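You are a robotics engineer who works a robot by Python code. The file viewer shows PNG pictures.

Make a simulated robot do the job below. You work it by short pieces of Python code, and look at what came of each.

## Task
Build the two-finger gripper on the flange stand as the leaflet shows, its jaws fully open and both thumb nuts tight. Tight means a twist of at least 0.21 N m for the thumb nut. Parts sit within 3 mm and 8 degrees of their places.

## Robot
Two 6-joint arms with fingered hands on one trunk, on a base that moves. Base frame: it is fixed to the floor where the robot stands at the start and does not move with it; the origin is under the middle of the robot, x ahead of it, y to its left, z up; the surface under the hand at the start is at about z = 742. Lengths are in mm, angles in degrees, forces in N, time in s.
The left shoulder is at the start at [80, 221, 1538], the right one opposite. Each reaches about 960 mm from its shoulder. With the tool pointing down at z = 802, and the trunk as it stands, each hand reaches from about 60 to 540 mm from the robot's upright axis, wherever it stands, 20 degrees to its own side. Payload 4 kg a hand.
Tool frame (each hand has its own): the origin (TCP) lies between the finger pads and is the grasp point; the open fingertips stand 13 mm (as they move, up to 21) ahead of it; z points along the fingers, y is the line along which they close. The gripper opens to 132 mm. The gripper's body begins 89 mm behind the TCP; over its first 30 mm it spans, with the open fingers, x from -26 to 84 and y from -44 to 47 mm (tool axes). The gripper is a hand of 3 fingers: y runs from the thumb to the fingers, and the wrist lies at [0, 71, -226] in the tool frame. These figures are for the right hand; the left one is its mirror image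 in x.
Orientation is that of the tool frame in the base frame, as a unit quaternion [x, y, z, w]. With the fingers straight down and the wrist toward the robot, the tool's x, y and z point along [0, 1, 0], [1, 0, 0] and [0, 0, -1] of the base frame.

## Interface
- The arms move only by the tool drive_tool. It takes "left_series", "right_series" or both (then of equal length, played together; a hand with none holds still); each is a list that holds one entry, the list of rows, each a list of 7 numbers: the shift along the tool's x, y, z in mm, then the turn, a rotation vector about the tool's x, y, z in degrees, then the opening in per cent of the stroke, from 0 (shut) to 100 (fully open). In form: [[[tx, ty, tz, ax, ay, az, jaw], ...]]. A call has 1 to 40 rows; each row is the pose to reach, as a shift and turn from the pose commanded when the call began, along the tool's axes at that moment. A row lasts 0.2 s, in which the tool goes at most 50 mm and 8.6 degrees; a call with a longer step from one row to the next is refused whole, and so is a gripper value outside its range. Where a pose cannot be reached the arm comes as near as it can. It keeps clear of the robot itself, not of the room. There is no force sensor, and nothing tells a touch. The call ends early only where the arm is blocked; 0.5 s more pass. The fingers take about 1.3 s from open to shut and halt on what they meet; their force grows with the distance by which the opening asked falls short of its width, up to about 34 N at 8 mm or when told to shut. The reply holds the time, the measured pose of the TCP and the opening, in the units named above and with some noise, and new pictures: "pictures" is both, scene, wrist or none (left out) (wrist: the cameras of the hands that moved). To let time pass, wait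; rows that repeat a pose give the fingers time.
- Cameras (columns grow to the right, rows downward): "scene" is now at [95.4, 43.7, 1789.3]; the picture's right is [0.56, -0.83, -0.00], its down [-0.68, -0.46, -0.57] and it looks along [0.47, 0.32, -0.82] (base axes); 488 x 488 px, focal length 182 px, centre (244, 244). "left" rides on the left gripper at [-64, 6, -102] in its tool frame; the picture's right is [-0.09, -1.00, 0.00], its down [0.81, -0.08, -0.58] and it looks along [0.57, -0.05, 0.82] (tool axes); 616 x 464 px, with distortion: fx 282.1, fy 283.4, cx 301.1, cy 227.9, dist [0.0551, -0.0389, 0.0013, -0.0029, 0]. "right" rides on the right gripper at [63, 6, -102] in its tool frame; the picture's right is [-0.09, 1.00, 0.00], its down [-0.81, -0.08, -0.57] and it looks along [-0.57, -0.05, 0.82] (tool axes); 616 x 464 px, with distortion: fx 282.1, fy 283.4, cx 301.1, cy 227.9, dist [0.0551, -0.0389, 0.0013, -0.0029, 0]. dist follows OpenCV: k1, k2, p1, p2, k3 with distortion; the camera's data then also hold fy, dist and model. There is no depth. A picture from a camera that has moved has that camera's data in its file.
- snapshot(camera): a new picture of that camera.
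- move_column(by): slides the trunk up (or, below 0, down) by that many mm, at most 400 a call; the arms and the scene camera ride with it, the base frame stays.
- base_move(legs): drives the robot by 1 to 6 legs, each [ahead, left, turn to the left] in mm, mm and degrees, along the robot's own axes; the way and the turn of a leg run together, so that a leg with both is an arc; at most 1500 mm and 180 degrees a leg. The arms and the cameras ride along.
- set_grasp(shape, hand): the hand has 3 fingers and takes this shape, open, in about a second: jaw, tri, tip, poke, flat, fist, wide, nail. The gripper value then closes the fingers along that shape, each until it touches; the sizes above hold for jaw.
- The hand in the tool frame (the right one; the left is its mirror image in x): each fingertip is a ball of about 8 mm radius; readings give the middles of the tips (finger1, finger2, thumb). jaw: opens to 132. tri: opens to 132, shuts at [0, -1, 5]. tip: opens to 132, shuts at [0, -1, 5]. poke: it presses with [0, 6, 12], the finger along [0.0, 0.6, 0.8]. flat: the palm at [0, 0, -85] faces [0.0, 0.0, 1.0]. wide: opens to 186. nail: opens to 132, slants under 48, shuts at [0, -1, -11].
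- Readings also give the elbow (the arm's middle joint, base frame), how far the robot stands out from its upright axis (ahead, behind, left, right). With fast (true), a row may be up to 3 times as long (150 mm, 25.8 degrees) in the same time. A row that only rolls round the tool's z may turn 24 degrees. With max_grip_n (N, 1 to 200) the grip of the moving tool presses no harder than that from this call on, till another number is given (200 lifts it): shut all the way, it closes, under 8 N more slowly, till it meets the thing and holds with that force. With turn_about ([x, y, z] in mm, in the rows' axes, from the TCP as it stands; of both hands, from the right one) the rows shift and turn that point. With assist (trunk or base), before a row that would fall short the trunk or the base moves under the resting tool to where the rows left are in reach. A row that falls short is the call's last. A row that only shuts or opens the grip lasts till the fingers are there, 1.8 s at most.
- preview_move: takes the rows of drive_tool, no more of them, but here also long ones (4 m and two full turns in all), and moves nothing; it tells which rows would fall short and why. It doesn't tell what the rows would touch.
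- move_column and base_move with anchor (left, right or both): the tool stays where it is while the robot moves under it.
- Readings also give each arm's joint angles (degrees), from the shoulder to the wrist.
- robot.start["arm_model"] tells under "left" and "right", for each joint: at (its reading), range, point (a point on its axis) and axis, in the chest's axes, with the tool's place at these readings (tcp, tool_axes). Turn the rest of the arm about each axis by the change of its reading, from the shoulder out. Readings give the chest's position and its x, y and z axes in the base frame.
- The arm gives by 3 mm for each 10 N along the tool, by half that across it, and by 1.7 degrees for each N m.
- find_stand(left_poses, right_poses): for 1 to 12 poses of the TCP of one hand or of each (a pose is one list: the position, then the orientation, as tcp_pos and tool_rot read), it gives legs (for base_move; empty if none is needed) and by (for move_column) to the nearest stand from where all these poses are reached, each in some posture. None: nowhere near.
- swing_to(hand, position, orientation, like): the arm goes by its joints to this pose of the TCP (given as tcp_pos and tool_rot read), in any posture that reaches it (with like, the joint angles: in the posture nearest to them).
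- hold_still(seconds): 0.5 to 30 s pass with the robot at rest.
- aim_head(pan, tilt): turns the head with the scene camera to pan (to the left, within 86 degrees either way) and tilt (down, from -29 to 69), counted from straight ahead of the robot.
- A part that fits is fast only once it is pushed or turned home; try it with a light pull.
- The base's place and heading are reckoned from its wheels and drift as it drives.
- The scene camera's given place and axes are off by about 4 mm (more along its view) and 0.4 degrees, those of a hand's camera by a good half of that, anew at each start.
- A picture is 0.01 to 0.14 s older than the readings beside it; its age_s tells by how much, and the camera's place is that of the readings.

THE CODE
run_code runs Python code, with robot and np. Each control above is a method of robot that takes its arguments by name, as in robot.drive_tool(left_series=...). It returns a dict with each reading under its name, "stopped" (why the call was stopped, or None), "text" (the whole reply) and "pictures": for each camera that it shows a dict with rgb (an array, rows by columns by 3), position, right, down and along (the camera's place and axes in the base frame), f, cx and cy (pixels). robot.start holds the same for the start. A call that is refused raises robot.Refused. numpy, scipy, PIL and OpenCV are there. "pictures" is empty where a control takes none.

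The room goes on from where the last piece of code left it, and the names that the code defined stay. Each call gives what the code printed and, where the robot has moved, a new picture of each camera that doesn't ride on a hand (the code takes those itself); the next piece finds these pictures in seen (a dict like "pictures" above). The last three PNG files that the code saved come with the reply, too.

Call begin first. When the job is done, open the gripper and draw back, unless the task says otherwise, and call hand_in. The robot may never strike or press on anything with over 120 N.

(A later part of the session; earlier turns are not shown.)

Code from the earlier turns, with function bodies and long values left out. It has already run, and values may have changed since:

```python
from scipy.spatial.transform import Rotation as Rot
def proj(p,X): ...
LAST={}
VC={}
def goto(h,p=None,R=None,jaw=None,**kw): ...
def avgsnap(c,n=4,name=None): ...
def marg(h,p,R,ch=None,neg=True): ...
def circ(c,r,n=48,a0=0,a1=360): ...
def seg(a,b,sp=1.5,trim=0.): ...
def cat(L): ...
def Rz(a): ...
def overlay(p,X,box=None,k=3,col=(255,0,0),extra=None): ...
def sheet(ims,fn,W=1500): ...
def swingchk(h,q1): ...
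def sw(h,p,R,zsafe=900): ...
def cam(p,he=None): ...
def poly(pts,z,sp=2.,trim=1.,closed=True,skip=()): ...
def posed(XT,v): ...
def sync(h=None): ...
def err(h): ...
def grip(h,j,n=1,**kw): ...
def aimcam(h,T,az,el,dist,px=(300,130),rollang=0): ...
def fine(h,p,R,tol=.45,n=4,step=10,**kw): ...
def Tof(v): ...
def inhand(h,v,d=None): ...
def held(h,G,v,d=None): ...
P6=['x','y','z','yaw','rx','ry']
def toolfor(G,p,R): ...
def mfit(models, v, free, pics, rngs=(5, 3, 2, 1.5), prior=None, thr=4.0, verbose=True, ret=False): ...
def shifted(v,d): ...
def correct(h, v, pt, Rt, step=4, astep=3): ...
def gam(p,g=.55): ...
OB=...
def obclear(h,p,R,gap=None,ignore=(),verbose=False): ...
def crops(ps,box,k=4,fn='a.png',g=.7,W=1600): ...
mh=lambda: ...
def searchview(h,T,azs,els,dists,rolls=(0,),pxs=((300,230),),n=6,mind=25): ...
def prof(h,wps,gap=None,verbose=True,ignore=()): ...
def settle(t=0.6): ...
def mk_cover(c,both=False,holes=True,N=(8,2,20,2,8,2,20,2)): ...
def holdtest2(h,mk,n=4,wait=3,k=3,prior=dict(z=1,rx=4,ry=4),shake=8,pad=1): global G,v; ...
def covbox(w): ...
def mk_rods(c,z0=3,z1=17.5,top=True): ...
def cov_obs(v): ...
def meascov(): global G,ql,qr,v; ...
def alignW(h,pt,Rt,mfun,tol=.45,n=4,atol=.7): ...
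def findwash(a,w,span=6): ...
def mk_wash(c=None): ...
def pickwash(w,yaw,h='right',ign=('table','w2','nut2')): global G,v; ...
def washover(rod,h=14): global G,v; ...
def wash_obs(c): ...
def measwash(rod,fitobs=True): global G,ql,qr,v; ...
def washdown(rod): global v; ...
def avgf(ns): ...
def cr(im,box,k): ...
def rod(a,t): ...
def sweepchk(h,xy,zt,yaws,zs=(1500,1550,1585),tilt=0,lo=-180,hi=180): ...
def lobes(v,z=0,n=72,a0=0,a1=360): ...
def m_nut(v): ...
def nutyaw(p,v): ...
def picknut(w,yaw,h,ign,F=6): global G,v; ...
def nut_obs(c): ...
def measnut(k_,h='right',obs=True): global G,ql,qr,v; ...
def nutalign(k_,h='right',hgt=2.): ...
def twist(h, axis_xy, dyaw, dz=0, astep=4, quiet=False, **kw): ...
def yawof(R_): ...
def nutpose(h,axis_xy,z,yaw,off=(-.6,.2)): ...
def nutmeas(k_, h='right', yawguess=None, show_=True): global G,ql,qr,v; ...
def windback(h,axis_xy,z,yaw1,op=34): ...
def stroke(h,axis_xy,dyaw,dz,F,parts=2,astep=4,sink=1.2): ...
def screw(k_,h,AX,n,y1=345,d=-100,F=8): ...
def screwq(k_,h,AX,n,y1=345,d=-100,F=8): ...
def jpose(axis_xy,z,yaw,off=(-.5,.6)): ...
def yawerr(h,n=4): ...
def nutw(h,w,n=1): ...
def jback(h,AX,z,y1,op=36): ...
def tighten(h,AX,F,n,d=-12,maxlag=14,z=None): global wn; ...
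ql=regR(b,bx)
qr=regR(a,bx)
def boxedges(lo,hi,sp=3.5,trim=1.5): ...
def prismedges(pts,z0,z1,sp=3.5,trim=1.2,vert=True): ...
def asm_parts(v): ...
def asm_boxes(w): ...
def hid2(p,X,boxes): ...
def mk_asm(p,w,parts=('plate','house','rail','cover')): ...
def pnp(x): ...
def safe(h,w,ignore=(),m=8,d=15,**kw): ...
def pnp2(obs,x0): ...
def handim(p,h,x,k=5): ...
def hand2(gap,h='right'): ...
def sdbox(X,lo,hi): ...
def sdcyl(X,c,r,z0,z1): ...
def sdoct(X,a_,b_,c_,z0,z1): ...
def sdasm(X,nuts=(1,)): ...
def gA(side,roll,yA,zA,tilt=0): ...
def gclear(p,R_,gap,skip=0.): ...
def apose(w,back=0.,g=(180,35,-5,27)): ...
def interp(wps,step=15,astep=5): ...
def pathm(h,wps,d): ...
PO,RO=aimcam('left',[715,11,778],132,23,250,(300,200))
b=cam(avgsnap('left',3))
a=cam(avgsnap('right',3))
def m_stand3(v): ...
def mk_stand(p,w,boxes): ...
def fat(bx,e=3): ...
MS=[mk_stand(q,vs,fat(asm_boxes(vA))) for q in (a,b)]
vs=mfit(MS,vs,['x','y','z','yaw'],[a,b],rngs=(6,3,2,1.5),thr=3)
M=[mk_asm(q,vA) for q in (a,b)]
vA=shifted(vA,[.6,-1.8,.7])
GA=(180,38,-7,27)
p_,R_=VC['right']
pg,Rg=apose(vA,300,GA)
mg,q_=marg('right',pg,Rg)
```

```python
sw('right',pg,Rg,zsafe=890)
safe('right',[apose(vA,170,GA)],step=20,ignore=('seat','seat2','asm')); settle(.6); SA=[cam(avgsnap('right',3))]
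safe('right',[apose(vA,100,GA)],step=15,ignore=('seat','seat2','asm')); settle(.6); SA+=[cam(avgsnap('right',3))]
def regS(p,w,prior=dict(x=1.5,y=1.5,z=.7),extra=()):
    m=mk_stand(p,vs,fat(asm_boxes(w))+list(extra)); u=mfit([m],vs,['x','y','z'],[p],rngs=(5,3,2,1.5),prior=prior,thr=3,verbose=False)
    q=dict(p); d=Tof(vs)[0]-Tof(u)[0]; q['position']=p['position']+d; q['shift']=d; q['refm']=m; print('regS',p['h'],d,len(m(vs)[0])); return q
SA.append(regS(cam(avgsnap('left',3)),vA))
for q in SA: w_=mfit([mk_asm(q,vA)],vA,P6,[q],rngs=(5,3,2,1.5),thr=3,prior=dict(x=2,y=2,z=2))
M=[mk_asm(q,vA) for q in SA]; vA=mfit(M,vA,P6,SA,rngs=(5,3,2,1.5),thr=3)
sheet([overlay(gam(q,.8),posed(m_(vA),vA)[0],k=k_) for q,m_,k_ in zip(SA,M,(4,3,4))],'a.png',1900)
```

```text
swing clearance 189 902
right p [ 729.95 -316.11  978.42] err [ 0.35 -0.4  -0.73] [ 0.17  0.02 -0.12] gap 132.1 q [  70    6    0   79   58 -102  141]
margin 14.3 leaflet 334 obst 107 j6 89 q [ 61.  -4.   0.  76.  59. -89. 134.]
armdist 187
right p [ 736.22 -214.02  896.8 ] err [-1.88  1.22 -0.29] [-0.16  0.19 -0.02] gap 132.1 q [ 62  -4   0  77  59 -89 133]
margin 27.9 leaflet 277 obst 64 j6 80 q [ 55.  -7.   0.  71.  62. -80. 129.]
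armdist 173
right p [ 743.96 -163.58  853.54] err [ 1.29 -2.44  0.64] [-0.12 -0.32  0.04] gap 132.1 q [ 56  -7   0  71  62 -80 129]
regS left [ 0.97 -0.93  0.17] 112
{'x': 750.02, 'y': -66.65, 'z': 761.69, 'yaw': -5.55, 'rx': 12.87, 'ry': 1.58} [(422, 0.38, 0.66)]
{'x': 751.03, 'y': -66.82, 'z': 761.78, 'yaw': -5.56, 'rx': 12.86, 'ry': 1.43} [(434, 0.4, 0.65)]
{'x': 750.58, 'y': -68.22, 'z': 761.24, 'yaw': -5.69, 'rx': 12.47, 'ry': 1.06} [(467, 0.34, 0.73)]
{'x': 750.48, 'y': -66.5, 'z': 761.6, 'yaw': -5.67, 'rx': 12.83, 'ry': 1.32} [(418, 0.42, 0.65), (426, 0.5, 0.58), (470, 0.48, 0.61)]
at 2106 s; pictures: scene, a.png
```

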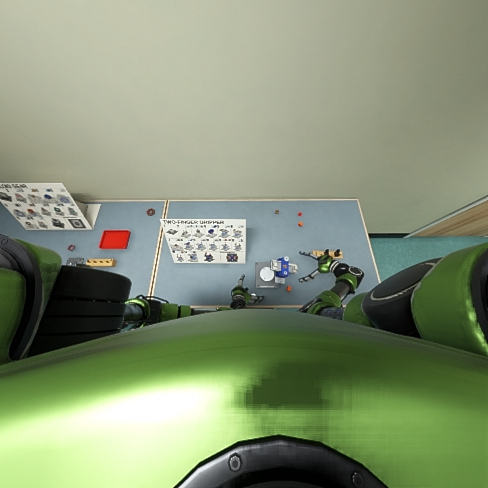

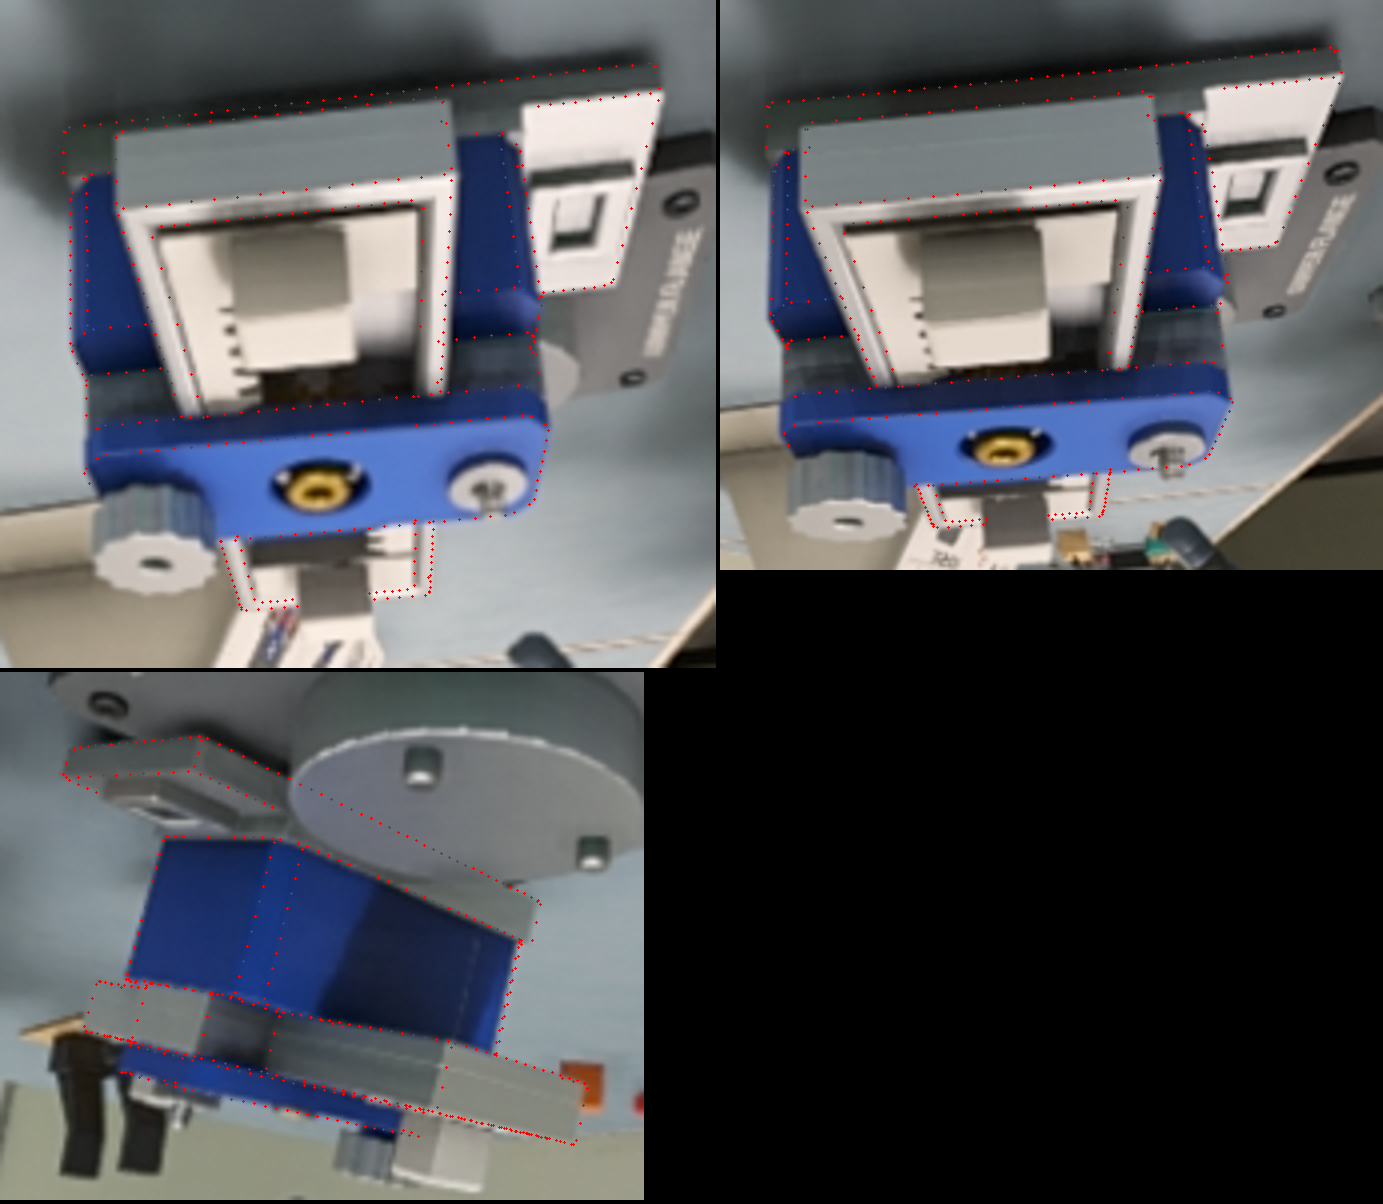

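```python
IG2=('seat','seat2','asm')
print(prof('right',[apose(vA,0,GA)],ignore=IG2), obclear('right',*apose(vA,0,GA),ignore=IG2,verbose=True))
def asmeas(w,show_=False,n=1,prior=dict(x=2,y=2,z=2)):
    a=cam(avgsnap('right',n)); b=cam(avgsnap('left',n)); b['position']=b['position']+SH; M=[mk_asm(q,w) for q in (a,b)]
    u=mfit(M,w,P6,[a,b],rngs=(4,3,2,1.5),thr=3,prior=prior,verbose=False); ur=mfit(M[:1],w,['x','y','z'],[a],rngs=(4,3,2,1.5),thr=3,prior=dict(x=2,y=2,z=2),verbose=False)
    if show_: sheet([overlay(gam(q,.8),posed(m_(u),u)[0],k=k_,box=bx_) for q,m_,k_,bx_ in zip((a,b),M,(1.7,4),((0,0,616,464),(200,150,410,350)))],'a.png',1900)
    return u,ur
SH=SA[2]['shift']
fine('right',*apose(vA,65,GA),tol=.8,n=3); sync('right')
for bk in (50,38,28,20,13,6,0):
    goto('right',*apose(vA,bk,GA),s=False,step=4,quiet=True); settle(.5); e,a_=err('right'); u,ur=asmeas(vA,True)
    c_,R_=Tof(vA); d=Tof(u)[0]-c_; print(bk,'err',R_.T@e,'asm moved',d,round(u['yaw']-vA['yaw'],1),round(u['rx']-vA['rx'],1),'own',Tof(ur)[0]-c_,LAST['right_fingertips'])
    if np.linalg.norm(d)>2.2 or np.linalg.norm(e)>3: break
```

```text
margin 37.1 leaflet 198 obst 15 j6 64 q [ 43.  -8.   0.  58.  71. -64. 121.]
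{'stand': 24.6, 'pad1': 15.5}
148.22157316755818 (np.float64(15.46767075847611), 'pad1')
right at [ 744.98 -133.32  829.86] err [-0.47 -0.13 -0.51] [-0.2  -0.09  0.21] tries 3
50 err [ 0.29 -0.64  0.71] asm moved [ 0.21 -0.03  0.16] -0.1 -0.0 own [ 0.52 -0.3   0.33] [[12.1, 73.4, 5.2], [-11.5, 73.8, 5.5], [-0.2, -75.6, 3.9]]
38 err [ 0.89 -0.69  0.22] asm moved [-0.12 -0.42 -0.07] 0.0 -0.1 own [ 0.43 -0.61  0.05] [[12.1, 73.4, 5.2], [-11.5, 73.8, 5.5], [-0.2, -75.6, 3.9]]
28 err [-0.71 -0.56  0.21] asm moved [-0.12 -0.15  0.03] 0.2 -0.1 own [ 0.14 -0.39  0.18] [[12.1, 73.4, 5.2], [-11.5, 73.8, 5.5], [-0.2, -75.6, 3.9]]
20 err [-0.21 -0.76  0.42] asm moved [-0.3  -0.05 -0.12] -0.1 -0.1 own [-0.27 -0.28  0.04] [[12.1, 73.4, 5.2], [-11.5, 73.8, 5.5], [-0.2, -75.6, 3.9]]
13 err [ 1.03 -0.96  0.53] asm moved [-0.09  0.16  0.03] 0.0 -0.2 own [ 0.34 -0.62  0.44] [[12.1, 73.4, 5.2], [-11.5, 73.8, 5.5], [-0.2, -75.6, 3.9]]
6 err [ 0.99 -0.98  1.1 ] asm moved [-0.27  0.28  0.03] 0.0 -0.2 own [ 0.41 -0.67  0.51] [[12.1, 73.4, 5.2], [-11.5, 73.8, 5.5], [-0.2, -75.6, 3.9]]
0 err [ 0.69 -1.12  0.3 ] asm moved [-0.08  0.04 -0.  ] -0.2 -0.2 own [ 0.13 -0.04  0.11] [[12.1, 73.4, 5.2], [-11.5, 73.8, 5.5], [-0.2, -75.6, 3.9]]
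at 2121 s; pictures: scene, a.png
```

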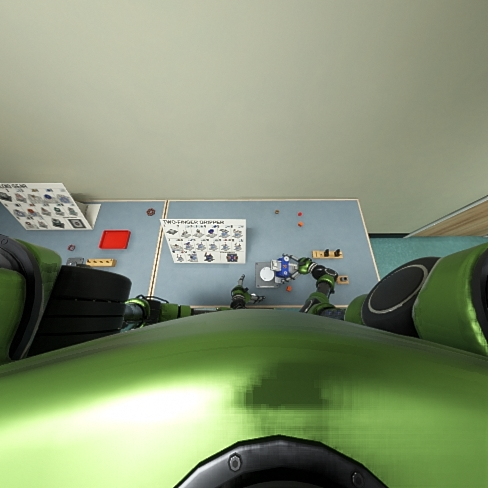

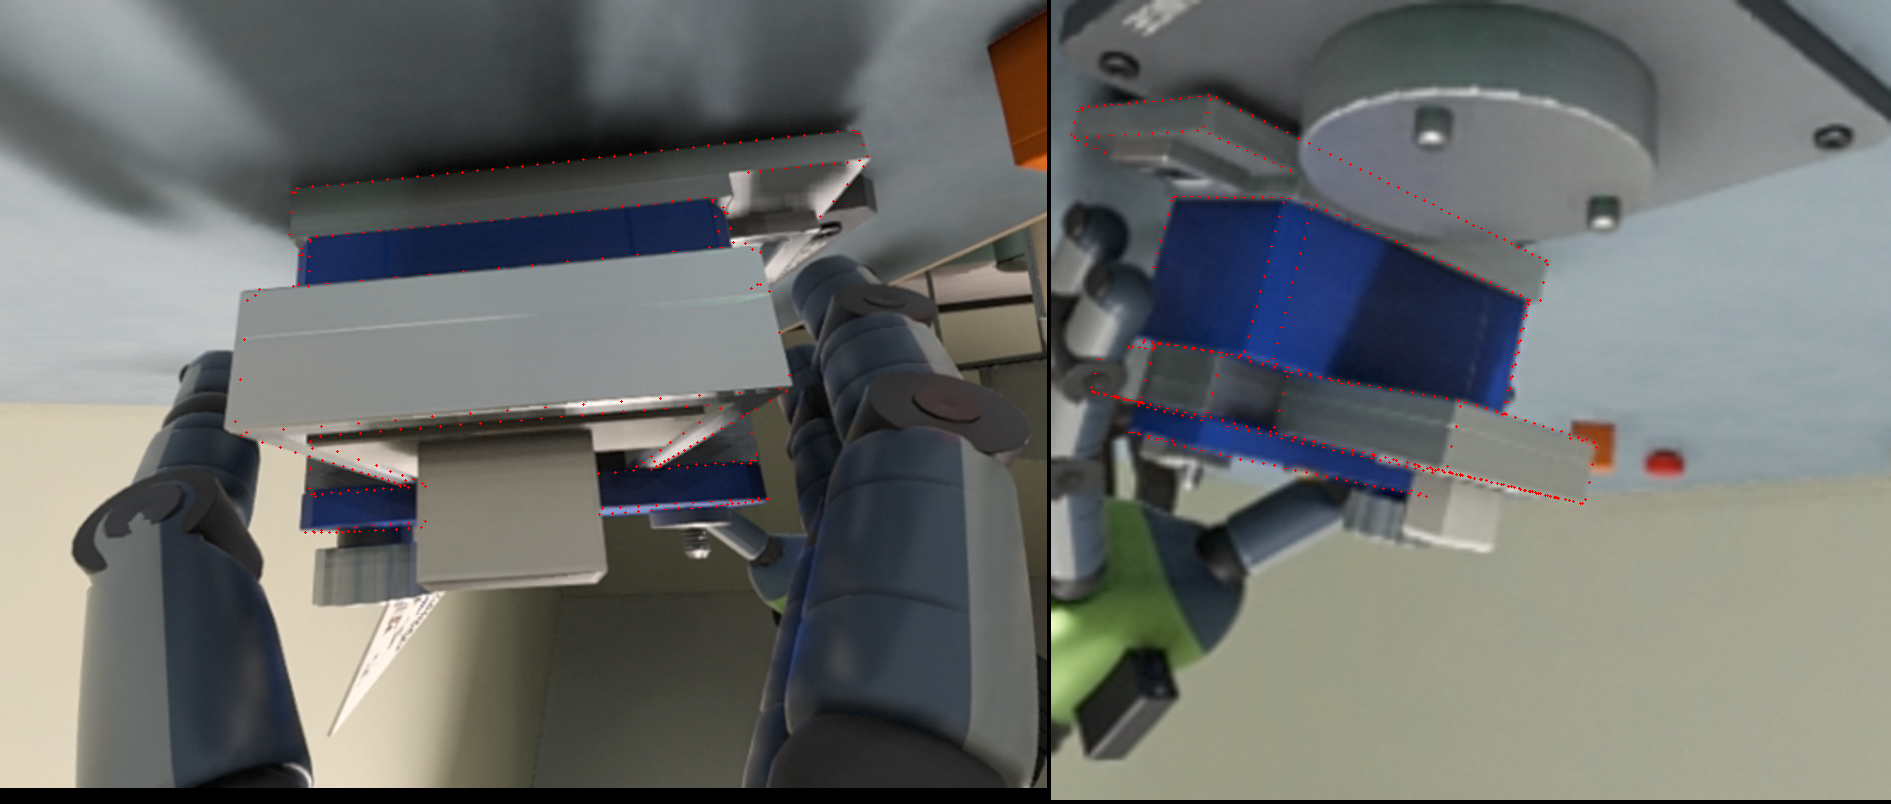

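```python
a=cam(avgsnap('right',3)); crops([a],(170,290,290,370),k=12,fn='b.png',g=.6)
print(grip('right',110/1.32,max_grip_n=6)); settle(.5)
print(grip('right',0,max_grip_n=6)); settle(.8); print(LAST['right_fingertips'],err('right'))
u,ur=asmeas(vA,True); print(Tof(u)[0]-Tof(vA)[0],u)
```

```text
(111.5, array([[ 12.2,  62.6,   6.1],
       [-12.1,  62.1,   5.9],
       [  0.5, -64.2,   4.8]]))
(96.7, array([[ 12.3,  57.5,   5.1],
       [-12.1,  56.9,   6.4],
       [ -0.3, -55.5,   3.4]]))
[[12.3, 57.5, 5.1], [-12.1, 56.9, 6.4], [-0.3, -55.5, 3.4]] (array([ 1.55, -1.53,  0.49]), array([0.31, 0.1 , 0.04]))
[-0.39  0.01 -0.07] {'x': 750.0852499259961, 'y': -66.49281153084507, 'z': 761.5317842509002, 'yaw': -5.5945184932980725, 'ry': 1.429343215085551, 'rx': 12.412713769243338, 't': 13.3}
at 2126 s; pictures: scene, b.png, a.png
```

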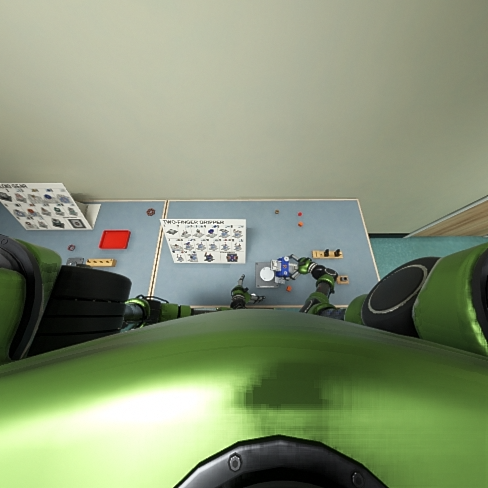

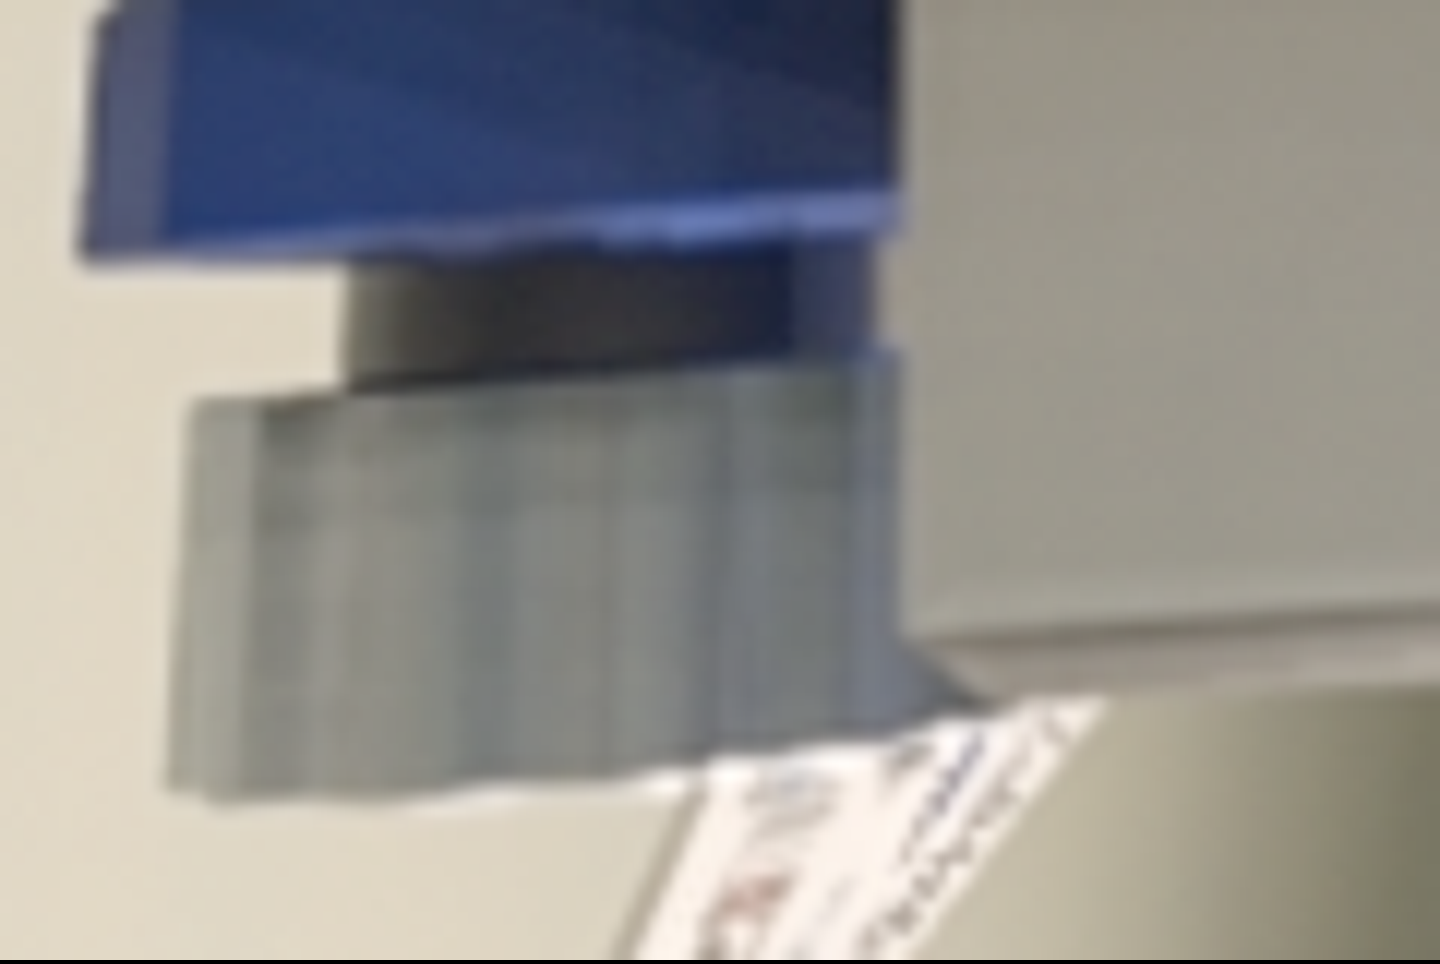

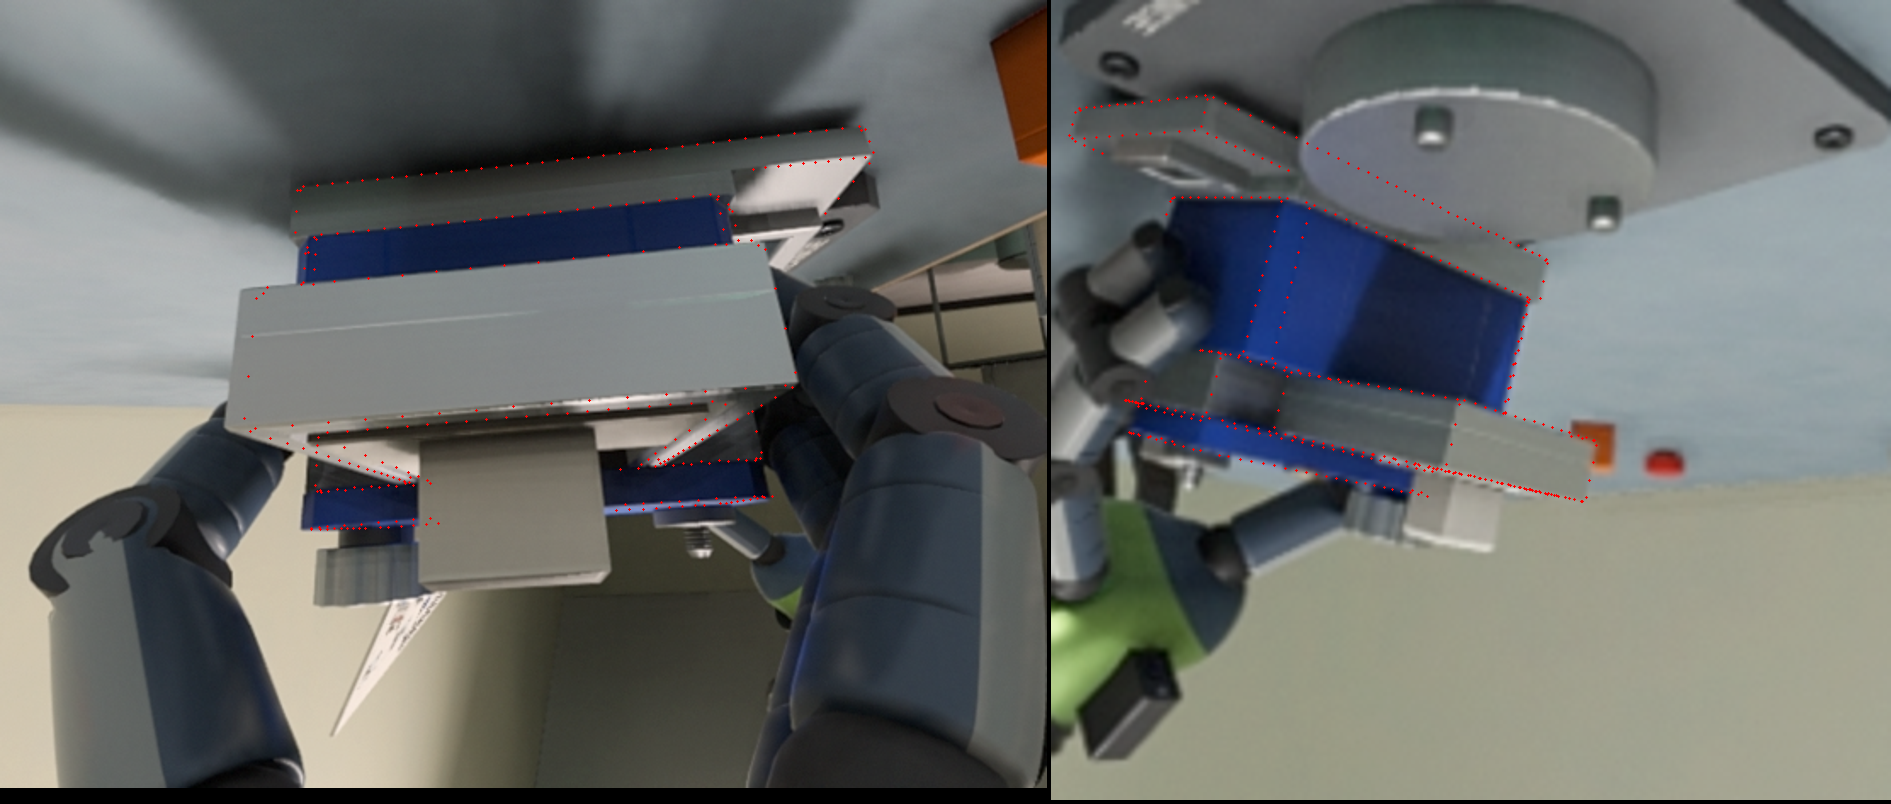

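```python
print(grip('right',0,max_grip_n=25)); settle(.8); print(LAST['right_fingertips'],err('right'))
u,ur=asmeas(vA); vA=u; GAh=inhand('right',u); print(GAh[0])
p_,R_=VC['right']; goto('right',p_+[0,0,6],R_,s=False,step=1.5); settle(.5); print(err('right'))
for i in range(3):
    w_=held('right',GAh,vA); u,ur=asmeas(w_,True); g_=inhand('right',u); print(np.round([u[k] for k in P6],2),'in hand',g_[0],np.degrees(Rot.from_matrix(GAh[1].T@g_[1]).as_rotvec()),LAST['right_fingertips'])
    if i<2: settle(2.5)
```

```text
(94.7, array([[ 12.3,  55.5,   4. ],
       [-12.1,  56.9,   6.4],
       [  0.6, -53.8,   3.3]]))
[[12.3, 55.5, 4.0], [-11.8, 55.0, 5.9], [0.1, -54.5, 4.4]] (array([ 1.13, -0.96,  0.04]), array([ 0.3 ,  0.09, -0.05]))
[11.06  1.11 30.82]
right p [749.76 -83.24 792.69] err [ 0.27 -0.29 -2.64] [ 0.15  0.13 -0.17] gap 93.7 q [ 43  -8   0  60  70 -65 122]
(array([ 1.15, -0.76, -2.11]), array([ 0.14,  0.01, -0.24]))
[750.49 -67.16 764.44  -5.64  11.24   1.32] in hand [12.04  1.17 30.92] [-1.22  0.2   0.36] [[12.3, 55.5, 4.0], [-11.8, 55.0, 5.9], [0.1, -54.5, 4.4]]
[749.93 -66.54 763.94  -5.93  10.93   1.29] in hand [12.1   1.21 31.13] [-1.58  0.04  0.09] [[12.3, 55.5, 4.0], [-11.8, 55.0, 5.9], [0.1, -54.5, 4.4]]
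[749.92 -66.55 763.95  -5.92  10.94   1.28] in hand [12.11  1.22 31.12] [-1.57  0.03  0.11] [[12.3, 55.5, 4.0], [-11.8, 55.0, 5.9], [0.1, -54.5, 4.4]]
at 2134 s; pictures: scene, a.png
```

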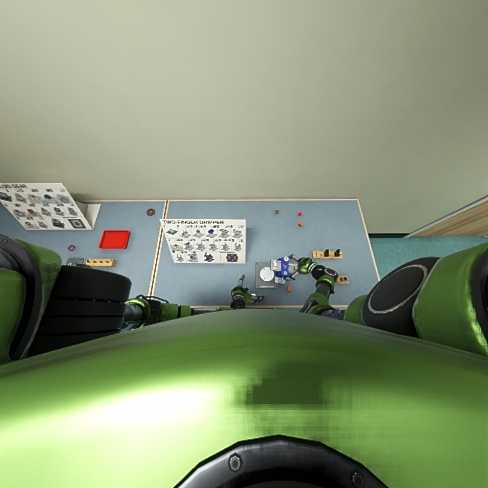

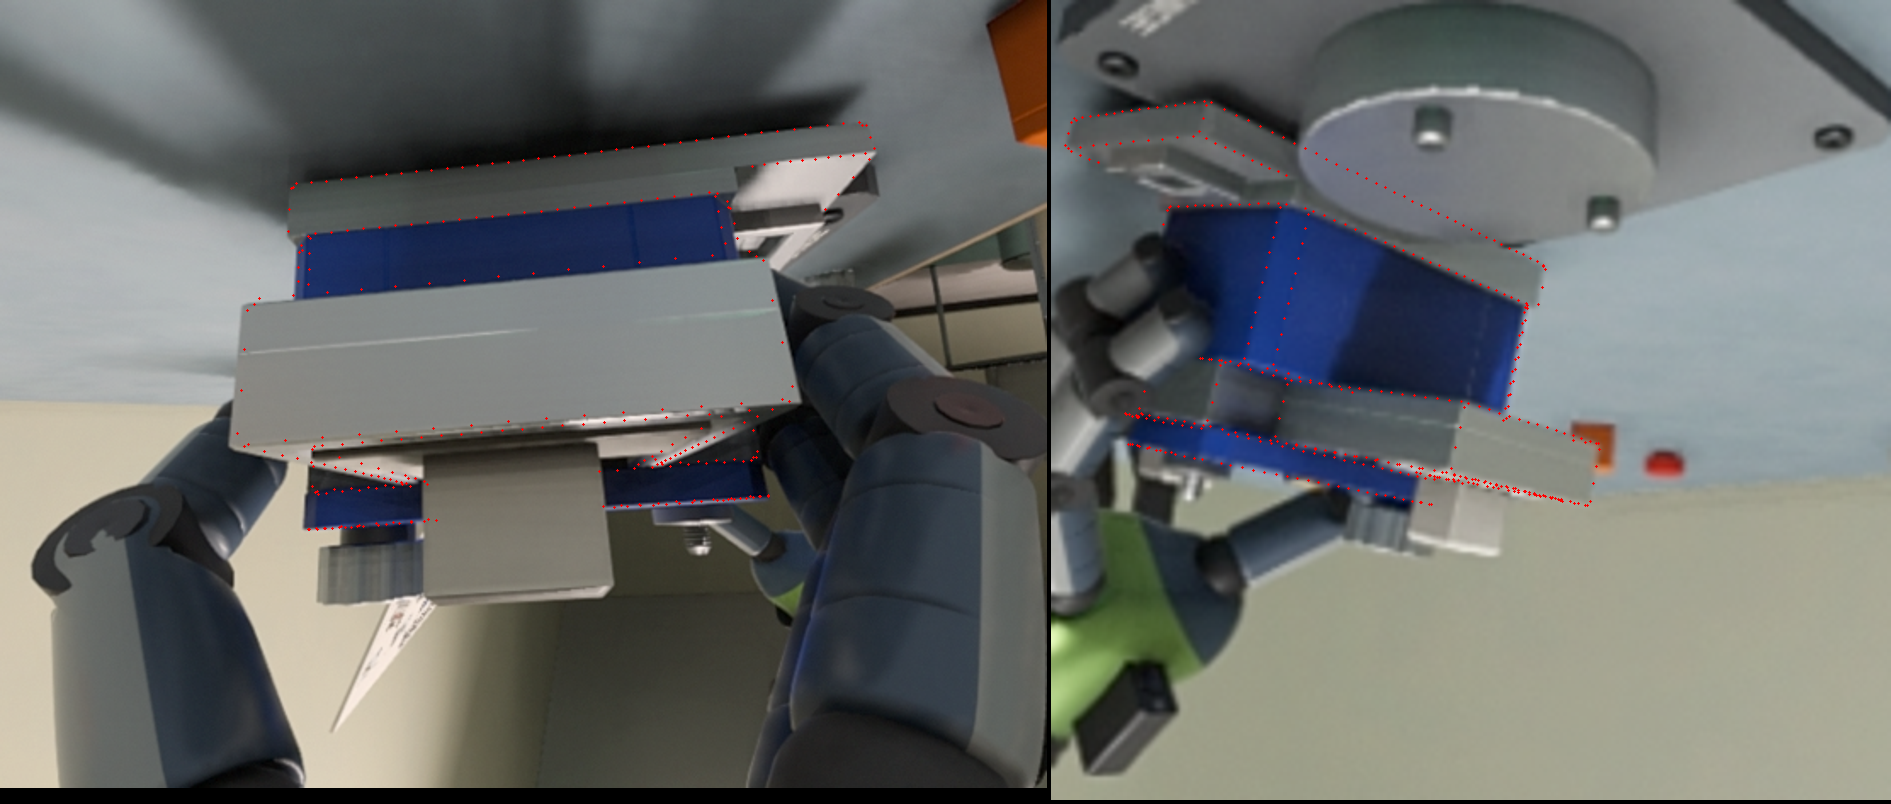

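```python
p_,R_=VC['right']; goto('right',p_+[0,-2,7],R_,s=False,step=1.5); settle(.5); print(err('right'))
GAh=g_
for i in range(3):
    w_=held('right',GAh,vA); u,ur=asmeas(w_,True); g_=inhand('right',u); print(np.round([u[k] for k in P6],2),'in hand',g_[0],np.degrees(Rot.from_matrix(GAh[1].T@g_[1]).as_rotvec()),LAST['right_fingertips'])
    if i<2: settle(2.5)
```

```text
right p [749.38 -86.46 802.85] err [-0.11 -1.51  0.52] [ 0.23  0.12 -0.22] gap 93.7 q [ 44  -9   0  63  69 -67 124]
(array([ 0.44, -2.03,  0.82]), array([ 0.17,  0.05, -0.22]))
[749.38 -70.46 774.02  -6.17  10.29   1.2 ] in hand [12.36  1.53 31.09] [-0.61 -0.09 -0.25] [[12.3, 55.5, 4.0], [-11.8, 55.0, 5.9], [0.1, -54.5, 4.4]]
[749.42 -70.5  774.07  -6.21  10.38   1.17] in hand [12.35  1.48 31.02] [-0.52 -0.13 -0.28] [[12.3, 55.5, 4.0], [-11.8, 55.0, 5.9], [0.1, -54.5, 4.4]]
[749.43 -70.51 774.08  -6.19  10.4    1.16] in hand [12.34  1.47 31.01] [-0.49 -0.13 -0.27] [[12.3, 55.5, 4.0], [-11.8, 55.0, 5.9], [0.1, -54.5, 4.4]]
at 2141 s; pictures: scene, a.png
```

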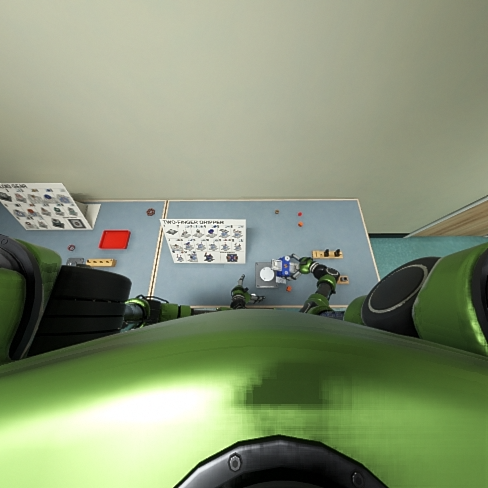

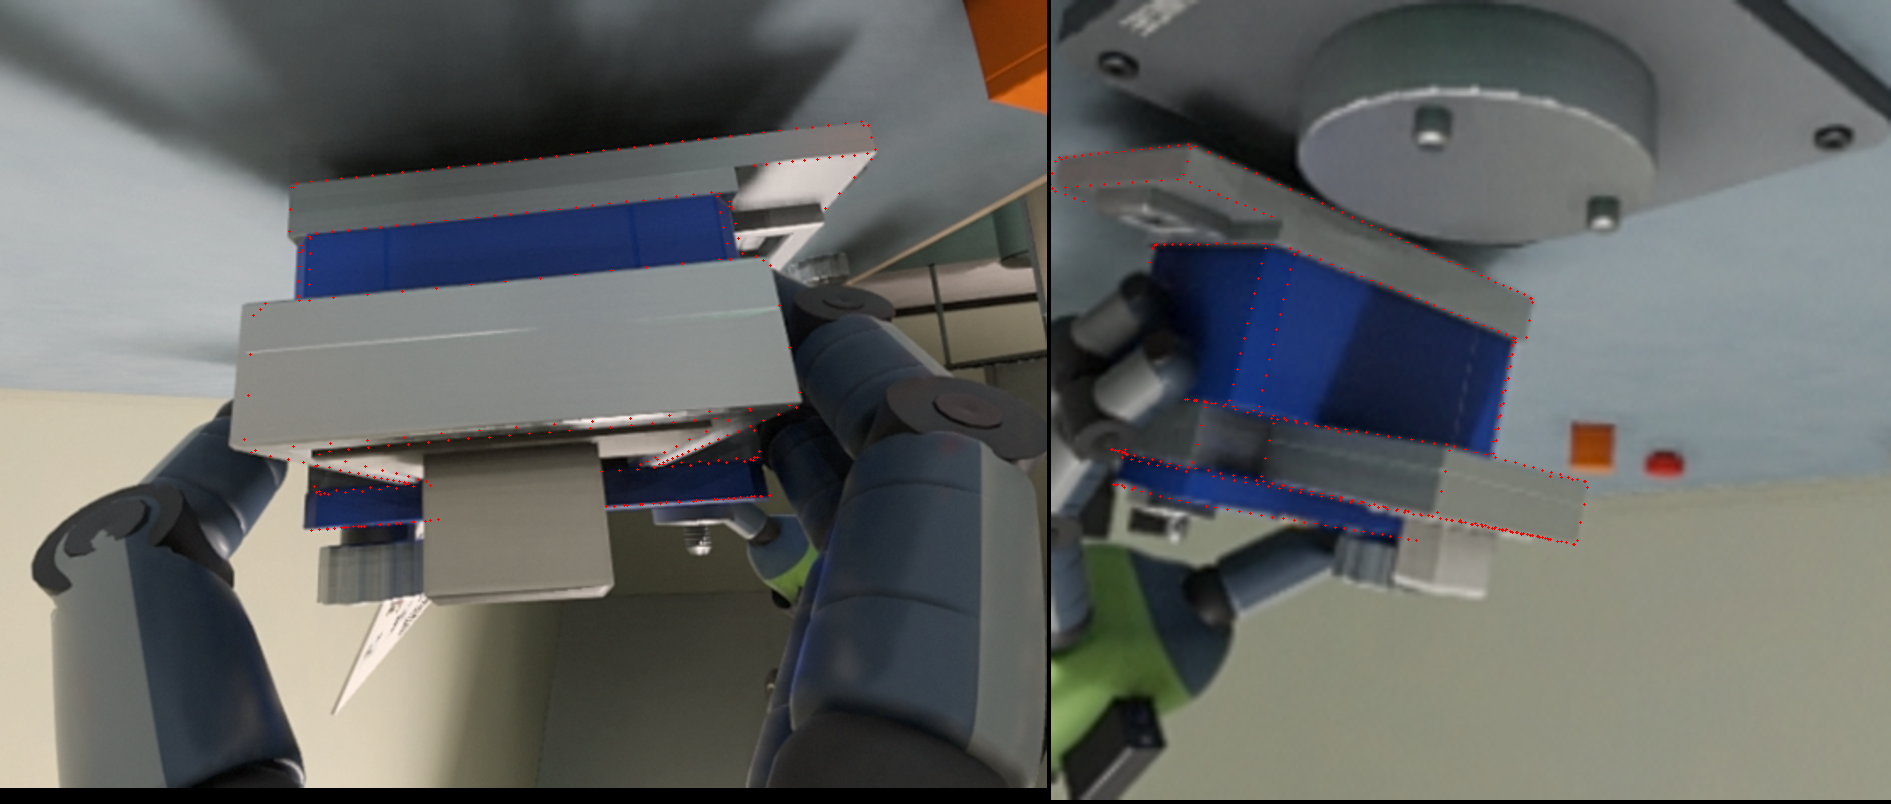

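```python
GAh=g_; vT=dict(x=vs['x']+.3,y=vs['y']+.1,z=vs['z']+13.95,yaw=.13,rx=0,ry=0,t=13.3); cT,RT=Tof(vT)
c_,R_=Tof(u); W_=[toolfor(GAh,c_+[0,-3,12],R_),toolfor(GAh,[c_[0]-5,c_[1]-3,802],RT),toolfor(GAh,cT+[0,0,18],RT)]
safe('right',W_,ignore=IG2+('flange',),step=5,astep=2); settle(.6)
def mk_pl(p,w):
    def full(v):
        t=v['t']; W=28.9
        return cat([prismedges([(50,-W),(50,W),(-80,W),(-80,-W)],-t,-t,sp=5,vert=False),poly([(-52,W),(-80,W),(-80,-W),(-52,-W)],-5.1,-10,2,closed=False),
               seg([-80,W,-t],[-80,W,-5.1],-5,1),seg([-80,-W,-t],[-80,-W,-5.1],-5,1),seg([50,W,-t],[50,W,0],-7,1),seg([50,-W,-t],[50,-W,0],-7,1),seg([-50,W,-5],[-50,W,0],-3,.8),seg([-50,-W,-5],[-50,-W,0],-3,.8),seg([-44,W,0],[44,W,0],-16),seg([-44,-W,0],[-44,-W,0]+np.array([88,0,0]),-16)])
    X=posed(full(w),w)[0]; keep=~hid2(p,X,asm_boxes(w)); uv=proj(p,X); keep&=(uv[:,0]>8)&(uv[:,0]<608)&(uv[:,1]>8)&(uv[:,1]<456)
    def m(v): X,T=full(v); return X[keep],T[keep]
    return m
def measasm(n=3,inh=True):
    global u,GAh,qr,ql
    w=held('right',GAh,vA) if inh else u
    qr=regS(cam(avgsnap('right',n)),w,prior=dict(x=1.5,y=.8,z=.7)); ql=regS(cam(avgsnap('left',n)),w)
    if inh: w=shifted(w,qr['shift'])
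    M=[mk_asm(q,w) for q in (qr,ql)]; w=mfit(M,w,P6,[qr,ql],rngs=(4,3,2,1.5),thr=3); GAh=inhand('right',shifted(w,-qr['shift']))
    M=[mk_pl(q,w) for q in (qr,ql)]; u=mfit(M,w,P6,[qr,ql],rngs=(3,2,1.5),thr=3,prior=dict(rx=1,ry=1))
    print('plate rel seat',Tof(u)[0]-cT,np.round([u[k] for k in ('yaw','rx','ry')],2))
    sheet([overlay(gam(q,.7),posed(m_(u),u)[0],k=k_,box=bx_,extra=posed(q['refm'](vs),vs)[0]) for q,m_,k_,bx_ in zip((qr,ql),M,(2.2,4),((120,0,570,260),(180,110,410,300)))],'a.png',1950)
measasm()
```

```text
margin 35.7 leaflet 117 obst 37 j6 48 q [ 18. -24.   0.  87.  65. -48. 136.]
armdist 62
right p [720.59   1.83 833.63] err [-0.71  0.92 -0.04] [0.36 0.1  0.26] gap 93.7 q [ 19 -24   0  86  66 -49 135]
regS right [-0.55 -0.14 -0.08] 28
regS left [ 0.14 -1.24  0.37] 74
{'x': 719.14, 'y': 11.96, 'z': 801.91, 'yaw': 0.53, 'rx': -0.06, 'ry': 0.12} [(299, 0.46, 0.61), (459, 0.51, 0.58)]
{'x': 718.68, 'y': 11.9, 'z': 802.15, 'yaw': 0.42, 'rx': 0.28, 'ry': 0.01} [(93, 0.24, 0.72), (137, 0.32, 0.74)]
plate rel seat [-0.92  0.2  18.05] [0.42 0.28 0.01]
at 2148 s; pictures: scene, a.png
```

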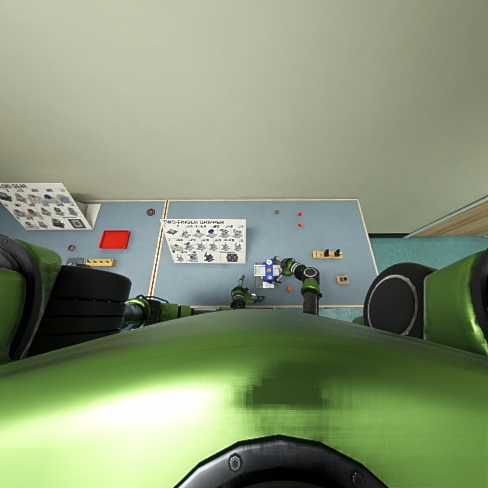

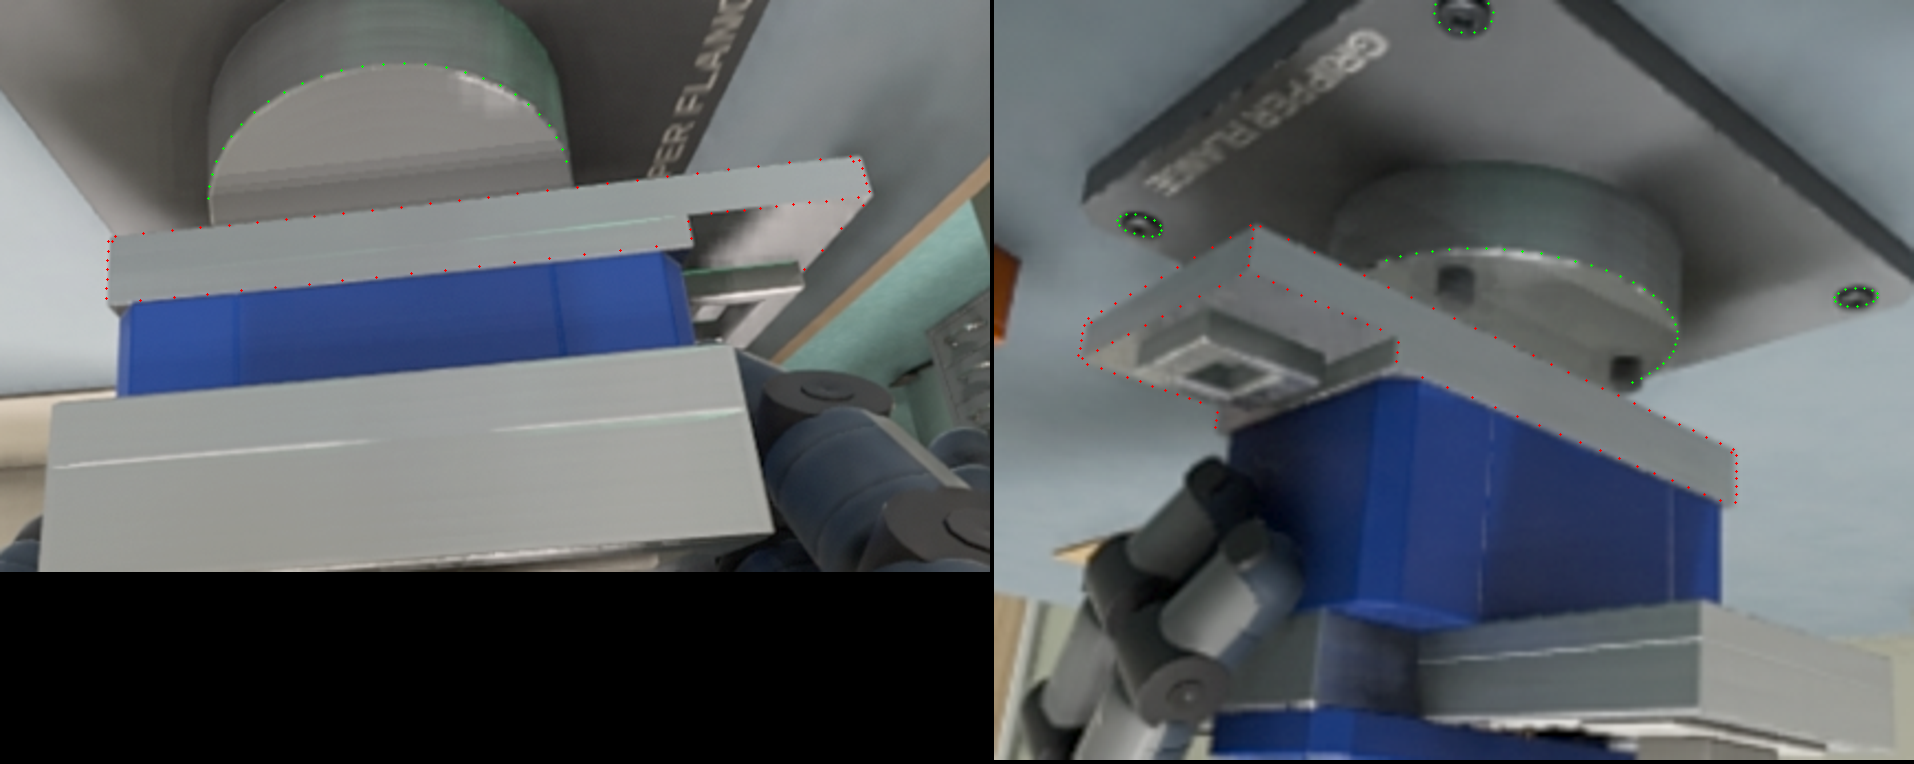

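```python
cT=np.array([vs['x']+.15,vs['y']+.05,cT[2]]); RT=Rz(.05)
for i in range(3):
    correct('right',u,cT+[0,0,8.5],RT,step=2.5); measasm()
    e=Tof(u)[0]-cT
    if np.hypot(*e[:2])<.5 and abs(u['yaw'])<.5: break
```

```text
regS right [-0.77 -0.03 -0.05] 23
regS left [ 0.14 -1.27  0.49] 61
{'x': 720.9, 'y': 11.81, 'z': 792.13, 'yaw': -0.19, 'rx': -0.58, 'ry': 0.07} [(298, 0.49, 0.59), (463, 0.5, 0.58)]
{'x': 720.54, 'y': 11.86, 'z': 792.38, 'yaw': -0.12, 'rx': -0.1, 'ry': -0.01} [(92, 0.22, 0.73), (131, 0.31, 0.81)]
plate rel seat [1.09 0.21 8.28] [-0.12 -0.1  -0.01]
regS right [-0.28 -0.04 -0.05] 24
regS left [ 0.55 -0.93  0.45] 59
{'x': 719.46, 'y': 11.28, 'z': 792.22, 'yaw': -0.19, 'rx': -0.64, 'ry': 0.18} [(299, 0.41, 0.6), (460, 0.48, 0.6)]
{'x': 719.37, 'y': 11.1, 'z': 792.45, 'yaw': -0.18, 'rx': -0.74, 'ry': 0.09} [(87, 0.2, 0.83), (132, 0.26, 0.83)]
plate rel seat [-0.08 -0.55  8.35] [-0.18 -0.74  0.09]
regS right [-0.13 -0.33 -0.15] 22
regS left [ 0.46 -0.84  0.46] 59
{'x': 719.79, 'y': 11.78, 'z': 792.64, 'yaw': 0.19, 'rx': -0.09, 'ry': 0.09} [(302, 0.46, 0.57), (456, 0.5, 0.56)]
{'x': 719.73, 'y': 11.58, 'z': 792.9, 'yaw': 0.22, 'rx': -0.19, 'ry': 0.03} [(90, 0.19, 0.84), (132, 0.23, 0.83)]
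plate rel seat [ 0.28 -0.07  8.8 ] [ 0.22 -0.19  0.03]
at 2152 s; pictures: scene, a.png
```

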